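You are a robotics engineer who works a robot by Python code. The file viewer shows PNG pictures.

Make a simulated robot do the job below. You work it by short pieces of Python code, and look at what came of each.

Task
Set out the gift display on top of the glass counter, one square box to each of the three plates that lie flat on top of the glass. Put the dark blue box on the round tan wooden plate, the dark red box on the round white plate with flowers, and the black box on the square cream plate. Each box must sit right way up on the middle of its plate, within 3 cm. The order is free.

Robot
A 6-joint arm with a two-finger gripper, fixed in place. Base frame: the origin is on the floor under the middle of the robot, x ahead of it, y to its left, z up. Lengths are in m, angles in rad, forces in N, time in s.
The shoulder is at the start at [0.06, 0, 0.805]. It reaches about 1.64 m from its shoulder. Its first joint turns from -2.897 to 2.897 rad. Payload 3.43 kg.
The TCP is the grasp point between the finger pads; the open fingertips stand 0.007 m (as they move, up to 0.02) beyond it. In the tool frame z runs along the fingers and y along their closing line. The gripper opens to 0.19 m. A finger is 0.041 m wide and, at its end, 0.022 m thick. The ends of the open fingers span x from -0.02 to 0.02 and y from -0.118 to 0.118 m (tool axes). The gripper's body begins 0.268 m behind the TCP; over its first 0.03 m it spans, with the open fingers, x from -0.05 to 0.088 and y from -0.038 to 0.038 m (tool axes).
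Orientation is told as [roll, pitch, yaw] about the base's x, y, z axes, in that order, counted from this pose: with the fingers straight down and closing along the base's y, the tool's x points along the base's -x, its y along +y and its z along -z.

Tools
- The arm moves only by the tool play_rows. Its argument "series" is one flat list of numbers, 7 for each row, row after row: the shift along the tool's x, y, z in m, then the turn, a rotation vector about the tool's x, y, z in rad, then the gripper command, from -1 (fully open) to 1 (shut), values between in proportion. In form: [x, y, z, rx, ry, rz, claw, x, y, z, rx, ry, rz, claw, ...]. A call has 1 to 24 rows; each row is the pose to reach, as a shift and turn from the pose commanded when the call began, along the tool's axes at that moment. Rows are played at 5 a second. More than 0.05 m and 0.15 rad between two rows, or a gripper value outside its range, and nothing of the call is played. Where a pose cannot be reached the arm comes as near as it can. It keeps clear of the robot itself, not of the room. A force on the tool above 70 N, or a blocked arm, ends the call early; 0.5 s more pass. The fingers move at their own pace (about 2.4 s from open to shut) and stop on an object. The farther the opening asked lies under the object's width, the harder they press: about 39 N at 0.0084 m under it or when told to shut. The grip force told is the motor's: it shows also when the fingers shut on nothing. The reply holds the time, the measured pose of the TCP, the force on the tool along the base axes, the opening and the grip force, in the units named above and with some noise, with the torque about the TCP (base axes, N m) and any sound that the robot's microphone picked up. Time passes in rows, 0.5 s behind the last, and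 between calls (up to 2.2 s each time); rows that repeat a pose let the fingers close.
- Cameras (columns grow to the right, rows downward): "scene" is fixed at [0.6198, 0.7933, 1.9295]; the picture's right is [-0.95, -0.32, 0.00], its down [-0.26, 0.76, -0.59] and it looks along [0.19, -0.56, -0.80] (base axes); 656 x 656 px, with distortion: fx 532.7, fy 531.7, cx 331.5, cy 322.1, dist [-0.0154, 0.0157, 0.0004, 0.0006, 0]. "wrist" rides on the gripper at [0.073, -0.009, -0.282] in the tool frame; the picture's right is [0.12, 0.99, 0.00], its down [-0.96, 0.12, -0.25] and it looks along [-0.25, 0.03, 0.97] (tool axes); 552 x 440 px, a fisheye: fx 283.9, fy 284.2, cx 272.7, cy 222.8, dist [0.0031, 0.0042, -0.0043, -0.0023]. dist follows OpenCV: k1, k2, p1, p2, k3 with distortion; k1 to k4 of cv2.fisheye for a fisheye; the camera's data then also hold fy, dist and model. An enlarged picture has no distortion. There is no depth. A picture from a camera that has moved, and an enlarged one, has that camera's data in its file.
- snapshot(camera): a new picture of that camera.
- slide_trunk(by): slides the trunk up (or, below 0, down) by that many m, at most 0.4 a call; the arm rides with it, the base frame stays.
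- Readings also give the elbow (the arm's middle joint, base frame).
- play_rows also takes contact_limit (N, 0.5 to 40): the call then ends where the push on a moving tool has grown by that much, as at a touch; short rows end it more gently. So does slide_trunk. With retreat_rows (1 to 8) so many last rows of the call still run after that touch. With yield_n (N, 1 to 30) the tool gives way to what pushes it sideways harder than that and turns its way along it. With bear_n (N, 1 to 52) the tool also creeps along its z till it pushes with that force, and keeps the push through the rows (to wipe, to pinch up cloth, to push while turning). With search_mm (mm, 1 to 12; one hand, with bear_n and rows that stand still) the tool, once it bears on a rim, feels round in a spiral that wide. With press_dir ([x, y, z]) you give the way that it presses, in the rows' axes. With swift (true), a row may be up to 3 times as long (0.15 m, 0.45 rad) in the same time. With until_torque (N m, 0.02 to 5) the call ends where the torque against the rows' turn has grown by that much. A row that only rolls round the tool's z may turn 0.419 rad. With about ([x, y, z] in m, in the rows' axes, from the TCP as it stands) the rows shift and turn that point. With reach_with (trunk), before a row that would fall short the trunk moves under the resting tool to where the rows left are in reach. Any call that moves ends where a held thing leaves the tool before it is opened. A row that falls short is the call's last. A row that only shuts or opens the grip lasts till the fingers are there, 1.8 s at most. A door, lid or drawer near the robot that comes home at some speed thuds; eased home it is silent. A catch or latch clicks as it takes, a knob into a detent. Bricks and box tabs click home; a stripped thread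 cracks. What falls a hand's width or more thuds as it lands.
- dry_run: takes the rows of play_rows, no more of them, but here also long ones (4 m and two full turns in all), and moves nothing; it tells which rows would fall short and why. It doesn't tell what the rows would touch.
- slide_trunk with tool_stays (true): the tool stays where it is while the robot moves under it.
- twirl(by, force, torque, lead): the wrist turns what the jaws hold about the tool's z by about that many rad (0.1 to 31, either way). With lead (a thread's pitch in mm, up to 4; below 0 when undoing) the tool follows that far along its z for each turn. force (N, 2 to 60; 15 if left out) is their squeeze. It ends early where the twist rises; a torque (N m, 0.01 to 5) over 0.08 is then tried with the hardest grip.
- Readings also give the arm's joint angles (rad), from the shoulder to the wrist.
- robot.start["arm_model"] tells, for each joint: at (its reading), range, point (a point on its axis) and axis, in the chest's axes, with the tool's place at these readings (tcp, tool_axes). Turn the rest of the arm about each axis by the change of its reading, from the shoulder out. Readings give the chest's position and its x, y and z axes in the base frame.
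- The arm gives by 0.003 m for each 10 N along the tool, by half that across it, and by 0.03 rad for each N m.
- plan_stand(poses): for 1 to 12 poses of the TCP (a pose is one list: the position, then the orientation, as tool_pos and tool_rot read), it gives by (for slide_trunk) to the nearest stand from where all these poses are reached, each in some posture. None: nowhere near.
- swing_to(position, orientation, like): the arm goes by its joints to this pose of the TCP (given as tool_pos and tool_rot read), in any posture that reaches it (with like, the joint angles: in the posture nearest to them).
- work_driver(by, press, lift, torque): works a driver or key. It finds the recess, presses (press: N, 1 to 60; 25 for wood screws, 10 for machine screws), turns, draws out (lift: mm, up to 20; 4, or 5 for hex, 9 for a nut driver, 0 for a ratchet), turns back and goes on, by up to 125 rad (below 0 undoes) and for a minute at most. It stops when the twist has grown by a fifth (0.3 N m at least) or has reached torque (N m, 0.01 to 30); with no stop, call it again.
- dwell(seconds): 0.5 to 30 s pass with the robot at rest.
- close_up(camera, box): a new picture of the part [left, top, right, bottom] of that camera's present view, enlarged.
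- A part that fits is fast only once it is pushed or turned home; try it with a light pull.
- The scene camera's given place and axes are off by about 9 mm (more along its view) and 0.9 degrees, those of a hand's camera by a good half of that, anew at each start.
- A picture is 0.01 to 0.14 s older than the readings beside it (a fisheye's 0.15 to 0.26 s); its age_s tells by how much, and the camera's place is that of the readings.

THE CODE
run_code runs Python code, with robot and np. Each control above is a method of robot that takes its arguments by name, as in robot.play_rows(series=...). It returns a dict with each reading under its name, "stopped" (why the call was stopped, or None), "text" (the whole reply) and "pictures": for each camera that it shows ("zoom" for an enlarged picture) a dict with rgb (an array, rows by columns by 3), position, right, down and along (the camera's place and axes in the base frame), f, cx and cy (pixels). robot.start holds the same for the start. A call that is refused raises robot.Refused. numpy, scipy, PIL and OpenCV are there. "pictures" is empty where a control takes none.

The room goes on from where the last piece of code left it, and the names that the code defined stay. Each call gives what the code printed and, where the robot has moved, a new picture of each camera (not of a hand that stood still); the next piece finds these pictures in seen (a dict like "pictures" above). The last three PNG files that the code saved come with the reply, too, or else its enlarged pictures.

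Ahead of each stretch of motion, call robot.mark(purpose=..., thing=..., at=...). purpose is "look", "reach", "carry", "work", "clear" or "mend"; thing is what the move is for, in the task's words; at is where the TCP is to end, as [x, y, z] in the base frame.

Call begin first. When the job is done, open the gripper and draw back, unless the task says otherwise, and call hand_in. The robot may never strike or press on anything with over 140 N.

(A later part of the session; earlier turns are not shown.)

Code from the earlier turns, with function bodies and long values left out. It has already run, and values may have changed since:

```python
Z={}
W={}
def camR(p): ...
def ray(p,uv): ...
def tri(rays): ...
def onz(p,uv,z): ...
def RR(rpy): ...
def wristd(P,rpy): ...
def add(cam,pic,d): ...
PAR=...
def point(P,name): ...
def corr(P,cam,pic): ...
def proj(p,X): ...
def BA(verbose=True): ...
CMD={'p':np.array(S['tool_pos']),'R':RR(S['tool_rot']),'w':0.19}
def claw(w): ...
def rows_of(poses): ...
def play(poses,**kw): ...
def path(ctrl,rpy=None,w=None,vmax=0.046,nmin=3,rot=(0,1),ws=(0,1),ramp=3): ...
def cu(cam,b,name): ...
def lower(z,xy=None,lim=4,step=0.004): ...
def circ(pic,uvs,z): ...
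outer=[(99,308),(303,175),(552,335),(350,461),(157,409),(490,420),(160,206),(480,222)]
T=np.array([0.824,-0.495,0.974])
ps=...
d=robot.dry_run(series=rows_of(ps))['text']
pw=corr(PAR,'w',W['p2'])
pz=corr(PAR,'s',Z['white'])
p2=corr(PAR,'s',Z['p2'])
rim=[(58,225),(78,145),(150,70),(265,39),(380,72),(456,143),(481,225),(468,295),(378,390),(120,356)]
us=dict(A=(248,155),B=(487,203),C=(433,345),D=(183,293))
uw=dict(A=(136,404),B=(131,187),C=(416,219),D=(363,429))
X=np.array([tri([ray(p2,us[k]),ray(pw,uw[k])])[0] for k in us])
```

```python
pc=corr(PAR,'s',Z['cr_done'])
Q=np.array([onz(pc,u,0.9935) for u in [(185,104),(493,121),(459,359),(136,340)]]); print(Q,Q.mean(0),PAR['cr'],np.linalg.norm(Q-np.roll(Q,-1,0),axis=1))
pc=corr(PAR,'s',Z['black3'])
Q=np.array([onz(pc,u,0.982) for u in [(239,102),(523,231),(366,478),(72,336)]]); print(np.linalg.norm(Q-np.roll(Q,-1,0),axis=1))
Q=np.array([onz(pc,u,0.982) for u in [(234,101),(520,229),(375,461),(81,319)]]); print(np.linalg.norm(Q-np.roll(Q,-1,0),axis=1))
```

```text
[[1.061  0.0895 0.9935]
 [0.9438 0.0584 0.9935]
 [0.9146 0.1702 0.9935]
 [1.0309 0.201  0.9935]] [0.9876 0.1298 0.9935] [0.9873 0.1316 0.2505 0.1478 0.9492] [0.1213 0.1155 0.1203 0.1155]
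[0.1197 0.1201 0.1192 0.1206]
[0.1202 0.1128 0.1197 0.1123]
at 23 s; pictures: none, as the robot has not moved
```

```python
print(robot.plan_stand(poses=[[0.994,0.55,0.975,0,-0.42,0.1],[0.992,0.53,1.05,0,-0.42,0.1]])['text'])
CMD.update(p=np.array([0.824,-0.495,0.9815]),R=RR([0,-0.33,0.0]))
robot.mark(purpose='clear',thing='dark red box',at=[0.824,-0.495,0.982])
r=play([(CMD['p'],CMD['R'],0.155)])
robot.mark(purpose='reach',thing='dark blue box',at=[0.980,-0.191,0.966])
ps=path([[0.824,-0.495,1.055],[0.84,-0.465,1.075],[0.974,-0.20,1.075],[0.979,-0.191,1.02]],[0,-0.42,0.0],0.155,vmax=0.045,rot=(0.2,0.9))
print(len(ps),[np.round(p,3).tolist() for p,_,_ in ps])
d=robot.dry_run(series=rows_of(ps))['text']; print(d)
if r['finger_gap']>0.145 and 'every row' in d:
    r=play(ps)
    W['blu4']=cu('wrist',[185,115,365,295],'a'); Z['wh_done']=cu('scene',[355,105,465,215],'b')
```

```text
by: 0.0
clock: 24.1
tool_pos: [0.8215, -0.4961, 0.9817]
tool_rot: [-0.003, -0.331, -0.005]
force: [0.2, 0.1, 0.0]
mean force: [-0.23, 0.12, 0.54]
wrist_torque: [0.01, -0.02, -0.02]
finger_gap: 0.155
grasp_force: 0.1
joint angles: [0.667, 0.354, 0.0, 1.463, 0.227, 1.072, -0.747]
elbow: [0.2888, -0.1772, 1.4523]
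joints allow a turn about the tool's z of: [3.665, -2.269]
trunk travel left (down, up): [-0.181, 0.059]
chest position: [-0.0013, 0.0012, 0.8062]
chest axes: [[1.0, -0.0001, -0.0001], [0.0001, 1.0, 0.0001], [0.0001, -0.0001, 1.0]]
13 [[0.824, -0.495, 0.991], [0.825, -0.494, 1.015], [0.828, -0.488, 1.052], [0.844, -0.457, 1.07], [0.863, -0.42, 1.073], [0.882, -0.383, 1.075], [0.901, -0.345, 1.075], [0.92, -0.308, 1.074], [0.939, -0.27, 1.071], [0.957, -0.234, 1.062], [0.972, -0.205, 1.046], [0.978, -0.193, 1.028], [0.979, -0.191, 1.02]]
every row is in reach
clock: 27.1
tool_pos: [0.9758, -0.1924, 1.0187]
tool_rot: [-0.002, -0.42, 0.0]
force: [0.2, 0.3, -0.1]
wrist_torque: [0.02, -0.01, -0.01]
finger_gap: 0.155
grasp_force: 0.1
joint angles: [0.251, 0.312, 0.0, 1.478, 0.124, 0.948, -0.304]
elbow: [0.3126, -0.0645, 1.463]
joints allow a turn about the tool's z of: [3.316, -2.618]
trunk travel left (down, up): [-0.181, 0.059]
chest position: [-0.0013, 0.0013, 0.8063]
chest axes: [[1.0, -0.0001, -0.0001], [0.0001, 1.0, 0.0], [0.0001, 0.0, 1.0]]
at 27 s; pictures: scene, wrist, a.png, b.png
```

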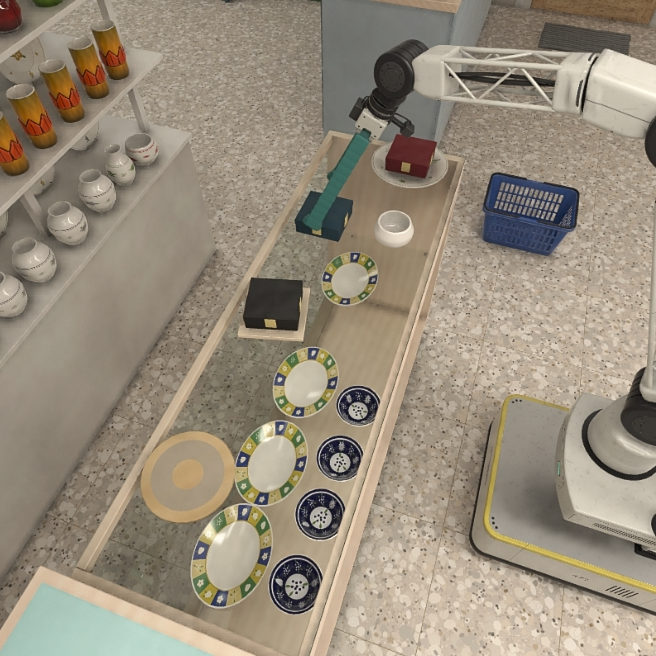

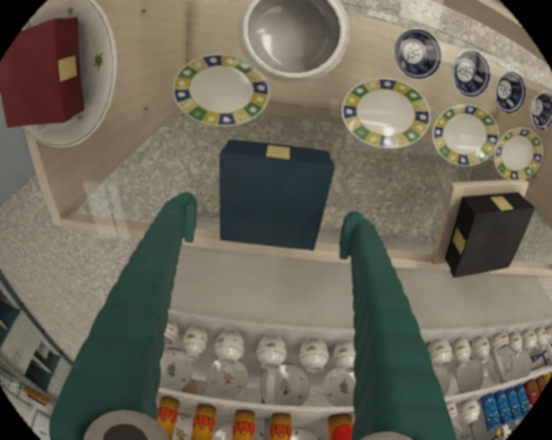

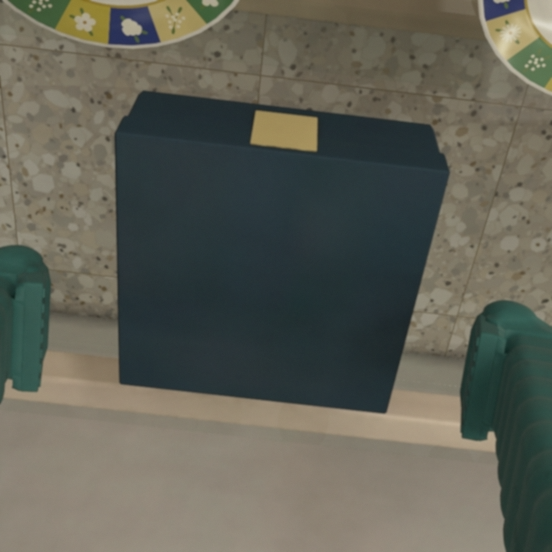

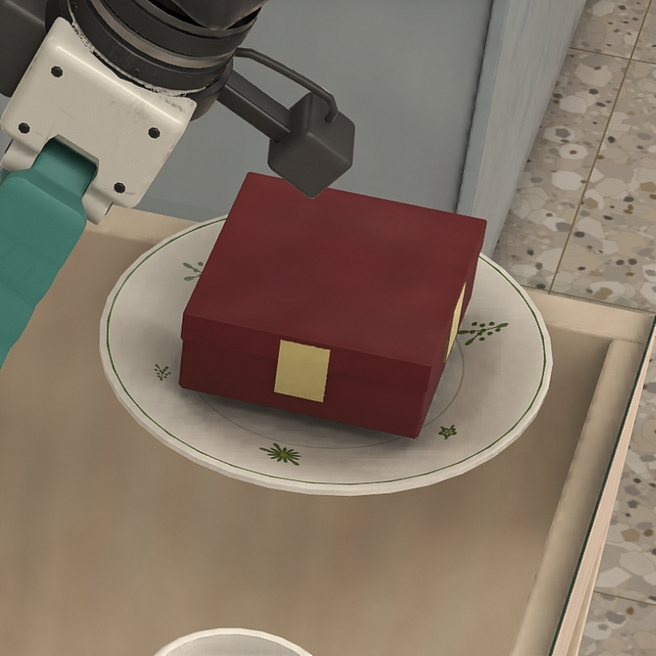

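```python
add('w',W['blu4'],{'blu.A':(119,383),'blu.D':(387,413),'blu.B':(115,131),'blu.C':(448,171),'blu.Bb':(141,91),'blu.Cb':(432,125)})
BA(False); b=PAR['blu']; print(b,PAR['g'],PAR['tan'])
G=np.array([b[0]+0.001,b[1]+0.005,0.9655])
assert np.linalg.norm(G[:2]-CMD['p'][:2])<0.008
ps=path([G],None,0.146,vmax=0.02)
ps+=[(ps[-1][0],ps[-1][1],0.123)]
r=play(ps)
W['g5']=cu('wrist',[175,135,365,325],'a'); Z['g5']=cu('scene',[270,160,380,270],'b')
```

```text
[ 0.9814 -0.1941 -0.0006] [0.9415] [0.9944 0.5495 0.9496]
clock: 29.5
tool_pos: [0.9806, -0.1909, 0.9661]
tool_rot: [0.002, -0.418, 0.001]
force: [-0.5, 0.4, -0.3]
wrist_torque: [0.06, 0.03, 0.06]
finger_gap: 0.1274
grasp_force: 14.1
joint angles: [0.248, 0.33, 0.0, 1.555, 0.134, 0.853, -0.318]
elbow: [0.3222, -0.067, 1.4588]
joints allow a turn about the tool's z of: [3.316, -2.618]
trunk travel left (down, up): [-0.181, 0.059]
chest position: [-0.0013, 0.0013, 0.8063]
chest axes: [[1.0, 0.0, -0.0001], [0.0, 1.0, 0.0], [0.0001, 0.0, 1.0]]
at 30 s; pictures: scene, wrist, a.png, b.png
```

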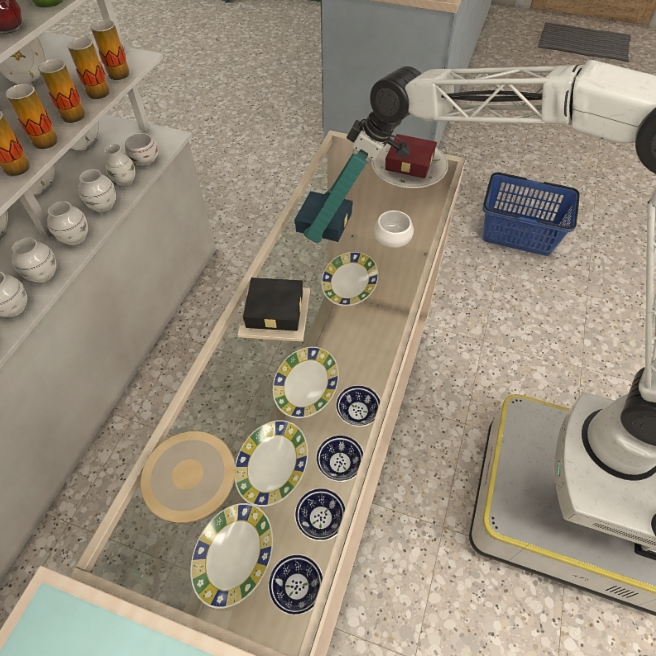

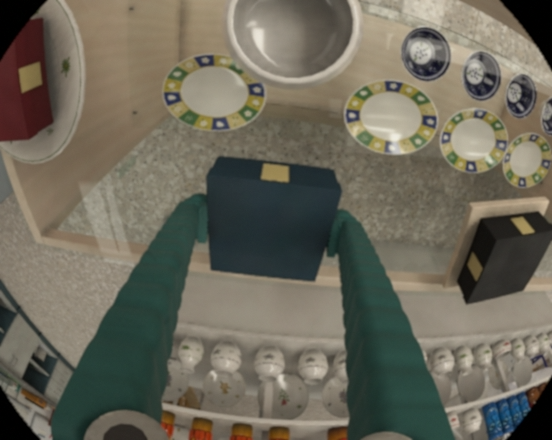

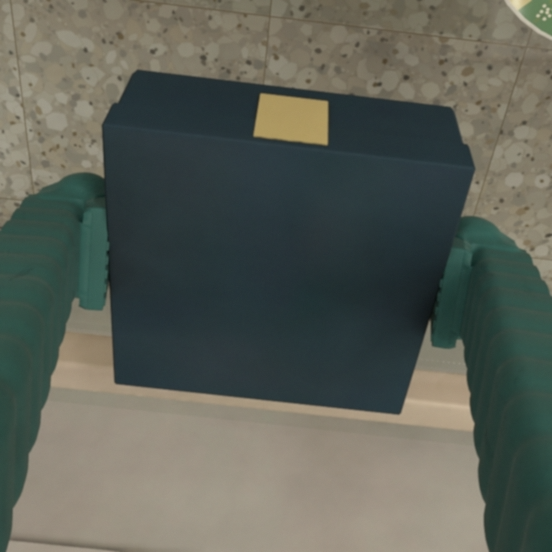

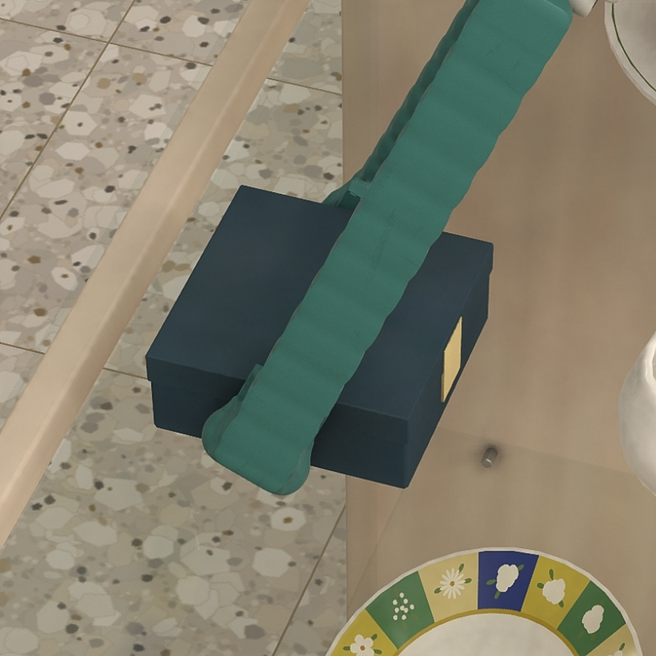

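```python
T=np.array([0.995,0.553,0.977])
robot.mark(purpose='carry',thing='dark blue box',at=list(T))
ps=path([[0.981,-0.189,1.055],[0.975,-0.10,1.075],[0.978,0.42,1.065],[T[0]-0.002,T[1]-0.003,1.04],[T[0],T[1],0.992]],[0,-0.42,0.1],None,vmax=0.047,rot=(0.1,0.9))
print(len(ps),[np.round(p,3).tolist() for p,_,_ in ps])
d=robot.dry_run(series=rows_of(ps))['text']; print(d)
if 'every row' in d:
    r=play(ps)
    W['p3']=cu('wrist',[160,100,390,330],'a'); Z['p3']=cu('scene',[130,418,248,536],'b')
```

```text
21 [[0.982, -0.189, 0.976], [0.982, -0.187, 1.002], [0.98, -0.174, 1.042], [0.978, -0.137, 1.066], [0.977, -0.091, 1.07], [0.976, -0.045, 1.071], [0.976, 0.002, 1.072], [0.976, 0.048, 1.072], [0.976, 0.094, 1.071], [0.976, 0.141, 1.07], [0.977, 0.187, 1.069], [0.977, 0.233, 1.068], [0.978, 0.28, 1.067], [0.978, 0.326, 1.065], [0.98, 0.372, 1.063], [0.981, 0.418, 1.06], [0.984, 0.464, 1.056], [0.988, 0.509, 1.046], [0.993, 0.542, 1.023], [0.995, 0.552, 1.001], [0.995, 0.553, 0.992]]
every row is in reach
clock: 34.2
tool_pos: [0.9962, 0.5505, 0.9918]
tool_rot: [-0.001, -0.42, 0.097]
force: [0.0, -0.3, 0.3]
wrist_torque: [0.02, -0.01, 0.02]
finger_gap: 0.1274
grasp_force: 13.7
joint angles: [-0.609, 0.569, 0.0, 1.101, -0.225, 1.114, 0.578]
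elbow: [0.4059, 0.2416, 1.3757]
joints allow a turn about the tool's z of: [2.443, -3.491]
trunk travel left (down, up): [-0.181, 0.059]
chest position: [-0.0013, 0.0016, 0.8063]
chest axes: [[1.0, 0.0, -0.0001], [0.0, 1.0, -0.0003], [0.0001, 0.0003, 1.0]]
at 34 s; pictures: scene, wrist, a.png, b.png
```

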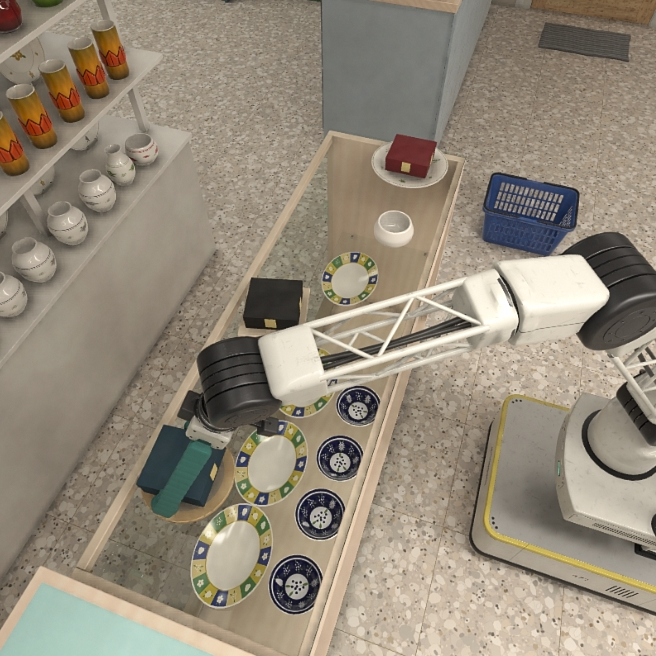

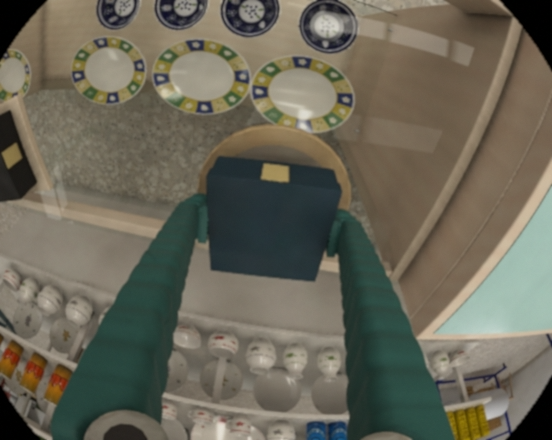

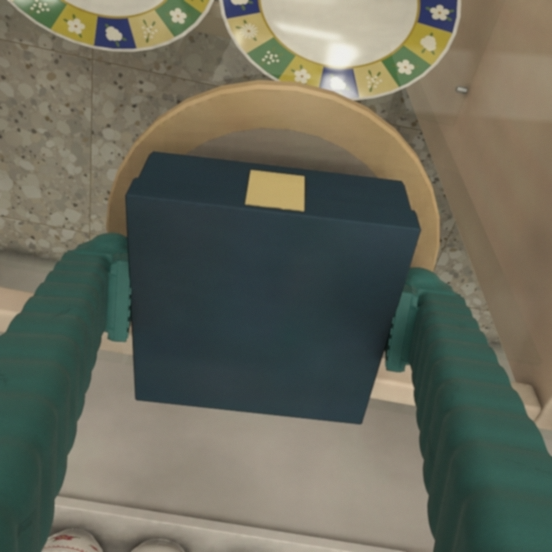

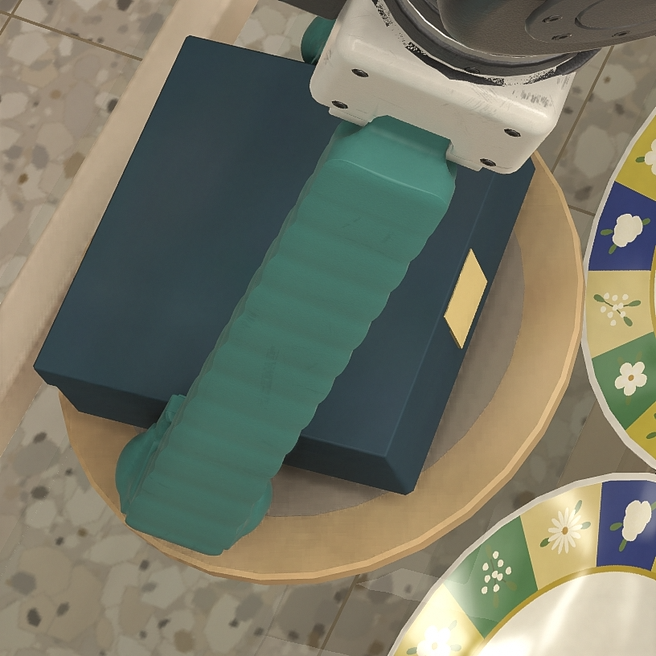

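```python
pw=corr(PAR,'w',W['p3']); p3=corr(PAR,'s',Z['p3'])
us=dict(A=(188,35),C=(386,456),D=(34,366)); uw=dict(A=(135,399),C=(420,228),D=(363,424))
X=np.array([tri([ray(p3,us[k]),ray(pw,uw[k])])[0] for k in us]); c=X[:2].mean(0); print(X,c,PAR['tan'])
assert np.linalg.norm(c[:2]-PAR['tan'][:2])<0.008
r=lower(0.970,step=0.005)
_=cu('scene',[130,418,248,536],'b')
```

```text
[[1.0583 0.4958 1.0151]
 [0.9287 0.6008 1.016 ]
 [1.0465 0.6125 1.016 ]] [0.9935 0.5483 1.0156] [0.9944 0.5495 0.9496]
clock: 35.9
tool_pos: [0.995, 0.5521, 0.9747]
tool_rot: [-0.001, -0.42, 0.097]
force: [0.5, -1.2, -2.1]
wrist_torque: [0.07, 0.0, -0.01]
finger_gap: 0.1274
grasp_force: 13.7
joint angles: [-0.611, 0.569, 0.0, 1.134, -0.23, 1.08, 0.586]
elbow: [0.4057, 0.2434, 1.3752]
joints allow a turn about the tool's z of: [2.443, -3.491]
trunk travel left (down, up): [-0.18, 0.06]
chest position: [-0.0013, 0.0016, 0.8062]
chest axes: [[1.0, 0.0, -0.0001], [0.0, 1.0, -0.0003], [0.0001, 0.0003, 1.0]]
stopped in row 5: the force on the tool changed by as much as was asked; the commanded pose now lies on the row's line, as far along as the tool got
at 36 s; pictures: scene, wrist, b.png
```

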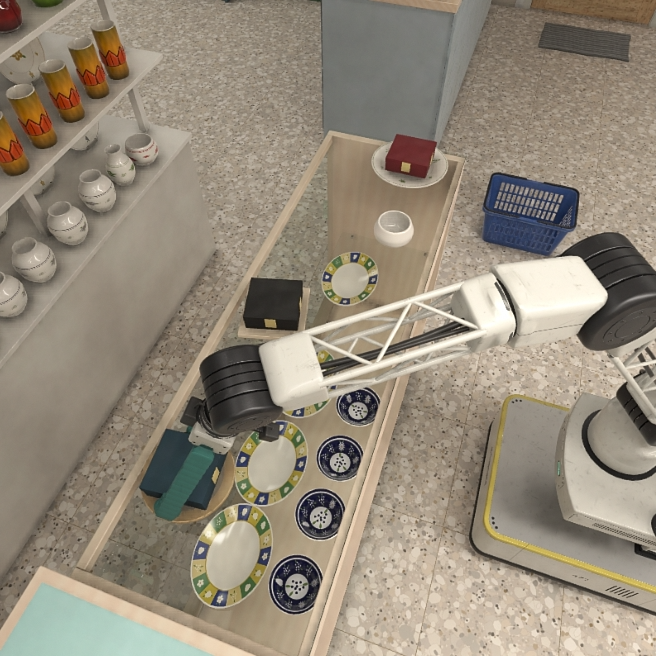

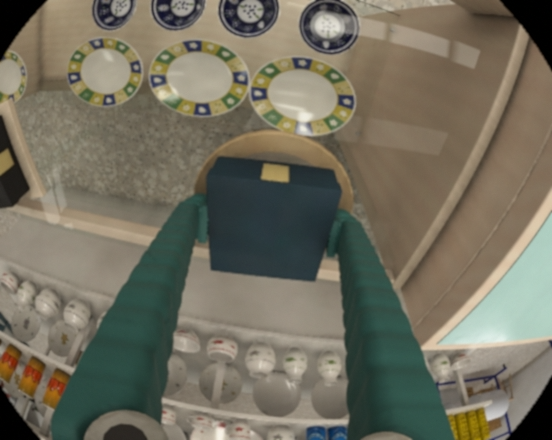

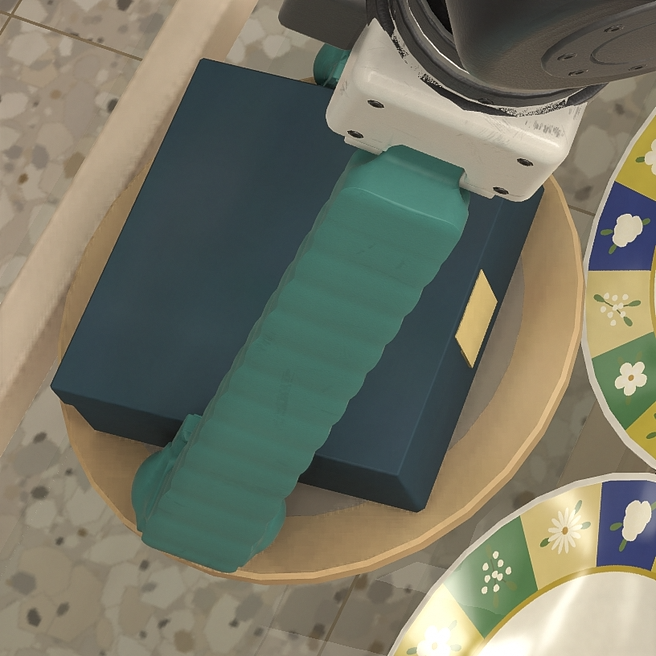

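```python
CMD.update(p=np.array([0.995,0.553,0.9747]),R=RR([0,-0.42,0.1]))
E=[0.80,0.48,1.14]
robot.mark(purpose='clear',thing='dark blue box',at=E)
r=play([(CMD['p'],CMD['R'],0.16)])
ps=path([[0.965,0.55,1.075],E],None,0.19,vmax=0.045)
d=robot.dry_run(series=rows_of(ps))['text']; print(d)
if r['finger_gap']>0.15 and 'every row' in d:
    r=play(ps)
    Z['f_t']=cu('scene',[130,418,248,536],'a'); Z['f_w']=cu('scene',[355,105,465,215],'b'); Z['f_c']=cu('scene',[220,260,330,370],'c')
```

```text
clock: 36.9
tool_pos: [0.9955, 0.5516, 0.9745]
tool_rot: [-0.001, -0.42, 0.097]
force: [-0.4, 0.6, 0.3]
mean force: [0.18, -0.07, -0.37]
wrist_torque: [-0.01, 0.02, 0.02]
finger_gap: 0.1602
grasp_force: 0.0
joint angles: [-0.609, 0.569, 0.0, 1.134, -0.23, 1.08, 0.586]
elbow: [0.4042, 0.2417, 1.3783]
joints allow a turn about the tool's z of: [2.443, -3.491]
trunk travel left (down, up): [-0.18, 0.06]
chest position: [-0.0013, 0.0016, 0.8063]
chest axes: [[1.0, 0.0, -0.0001], [0.0, 1.0, -0.0003], [0.0001, 0.0003, 1.0]]
every row is in reach
clock: 39.0
tool_pos: [0.7992, 0.4784, 1.14]
tool_rot: [0.001, -0.422, 0.101]
force: [-0.3, 0.9, 0.7]
wrist_torque: [0.01, -0.03, 0.01]
finger_gap: 0.1894
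grasp_force: 0.0
joint angles: [-0.681, 0.248, 0.0, 1.339, -0.243, 1.204, 0.628]
elbow: [0.2306, 0.1374, 1.4808]
joints allow a turn about the tool's z of: [2.269, -3.491]
trunk travel left (down, up): [-0.18, 0.06]
chest position: [-0.0014, 0.0015, 0.8062]
chest axes: [[1.0, 0.0, 0.0], [0.0, 1.0, -0.0002], [0.0, 0.0002, 1.0]]
at 39 s; pictures: scene, wrist, a.png, b.png, c.png
```

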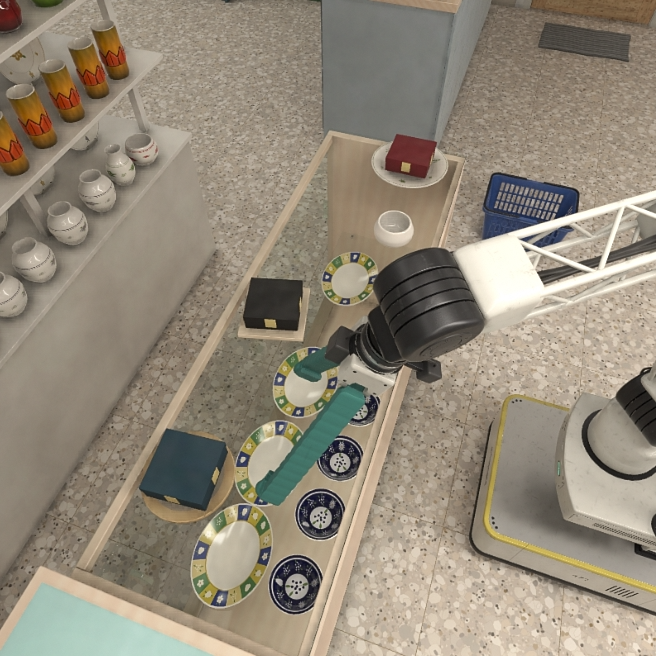

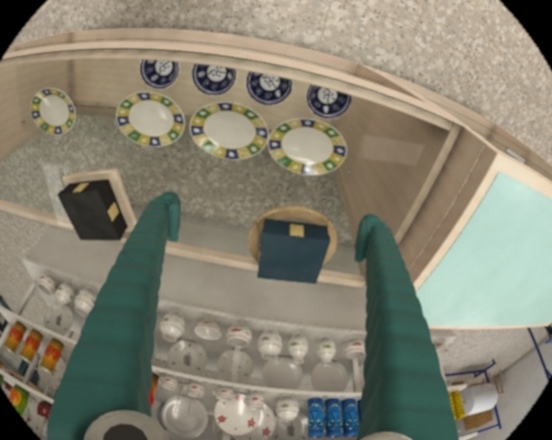

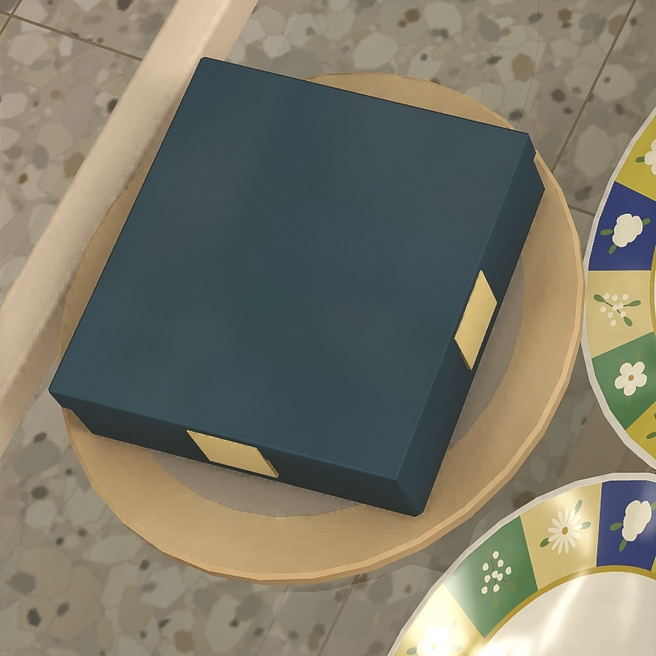

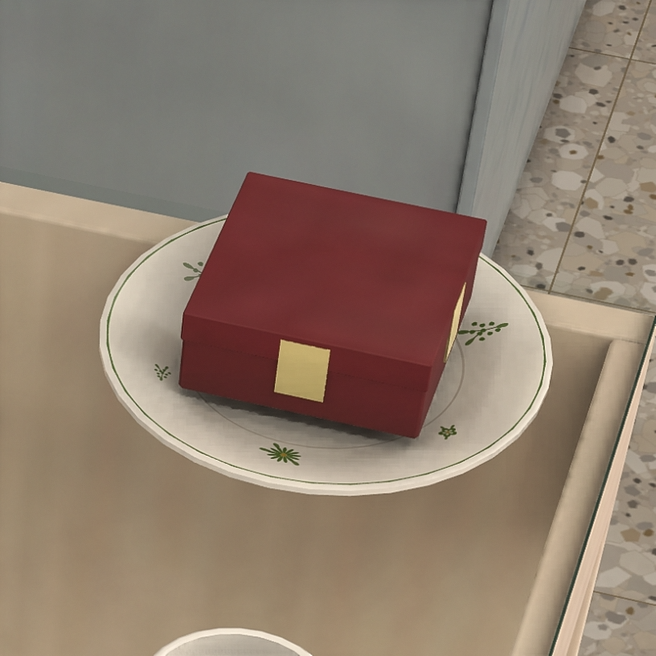

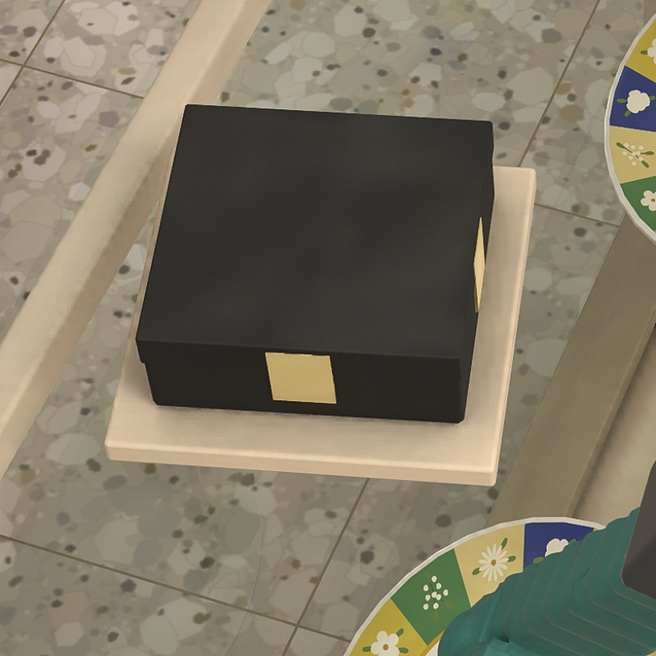

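```python
g=PAR['g'][0]; h=PAR['dim'][2]
wc=circ(corr(PAR,'s',Z['white']),outer,g+0.013)[0][:2]
for n,pic,uv,dz,c in [('blue',Z['f_t'],[(202,56),(529,134),(397,479),(48,389)],0.009,PAR['tan'][:2]),('red',Z['f_w'],[(247,172),(487,220),(431,366),(181,313)],0.014,wc),('black',Z['f_c'],[(185,104),(493,121),(459,359),(136,340)],0.011,PAR['cr'][:2])]:
    Q=np.array([onz(corr(PAR,'s',pic),u,g+dz+h) for u in uv]); print(n,'offset',Q.mean(0)[:2]-c,'sides',np.linalg.norm(Q-np.roll(Q,-1,0),axis=1))
```

```text
blue offset [ 0.0007 -0.0024] sides [0.1204 0.1199 0.1207 0.1199]
red offset [-0.0018 -0.    ] sides [0.1214 0.1193 0.1216 0.1188]
black offset [ 0.0005 -0.0022] sides [0.1215 0.1157 0.1205 0.1157]
at 39 s; pictures: none, as the robot has not moved
```

Request:
hand_in()

```text
Handed in.
```

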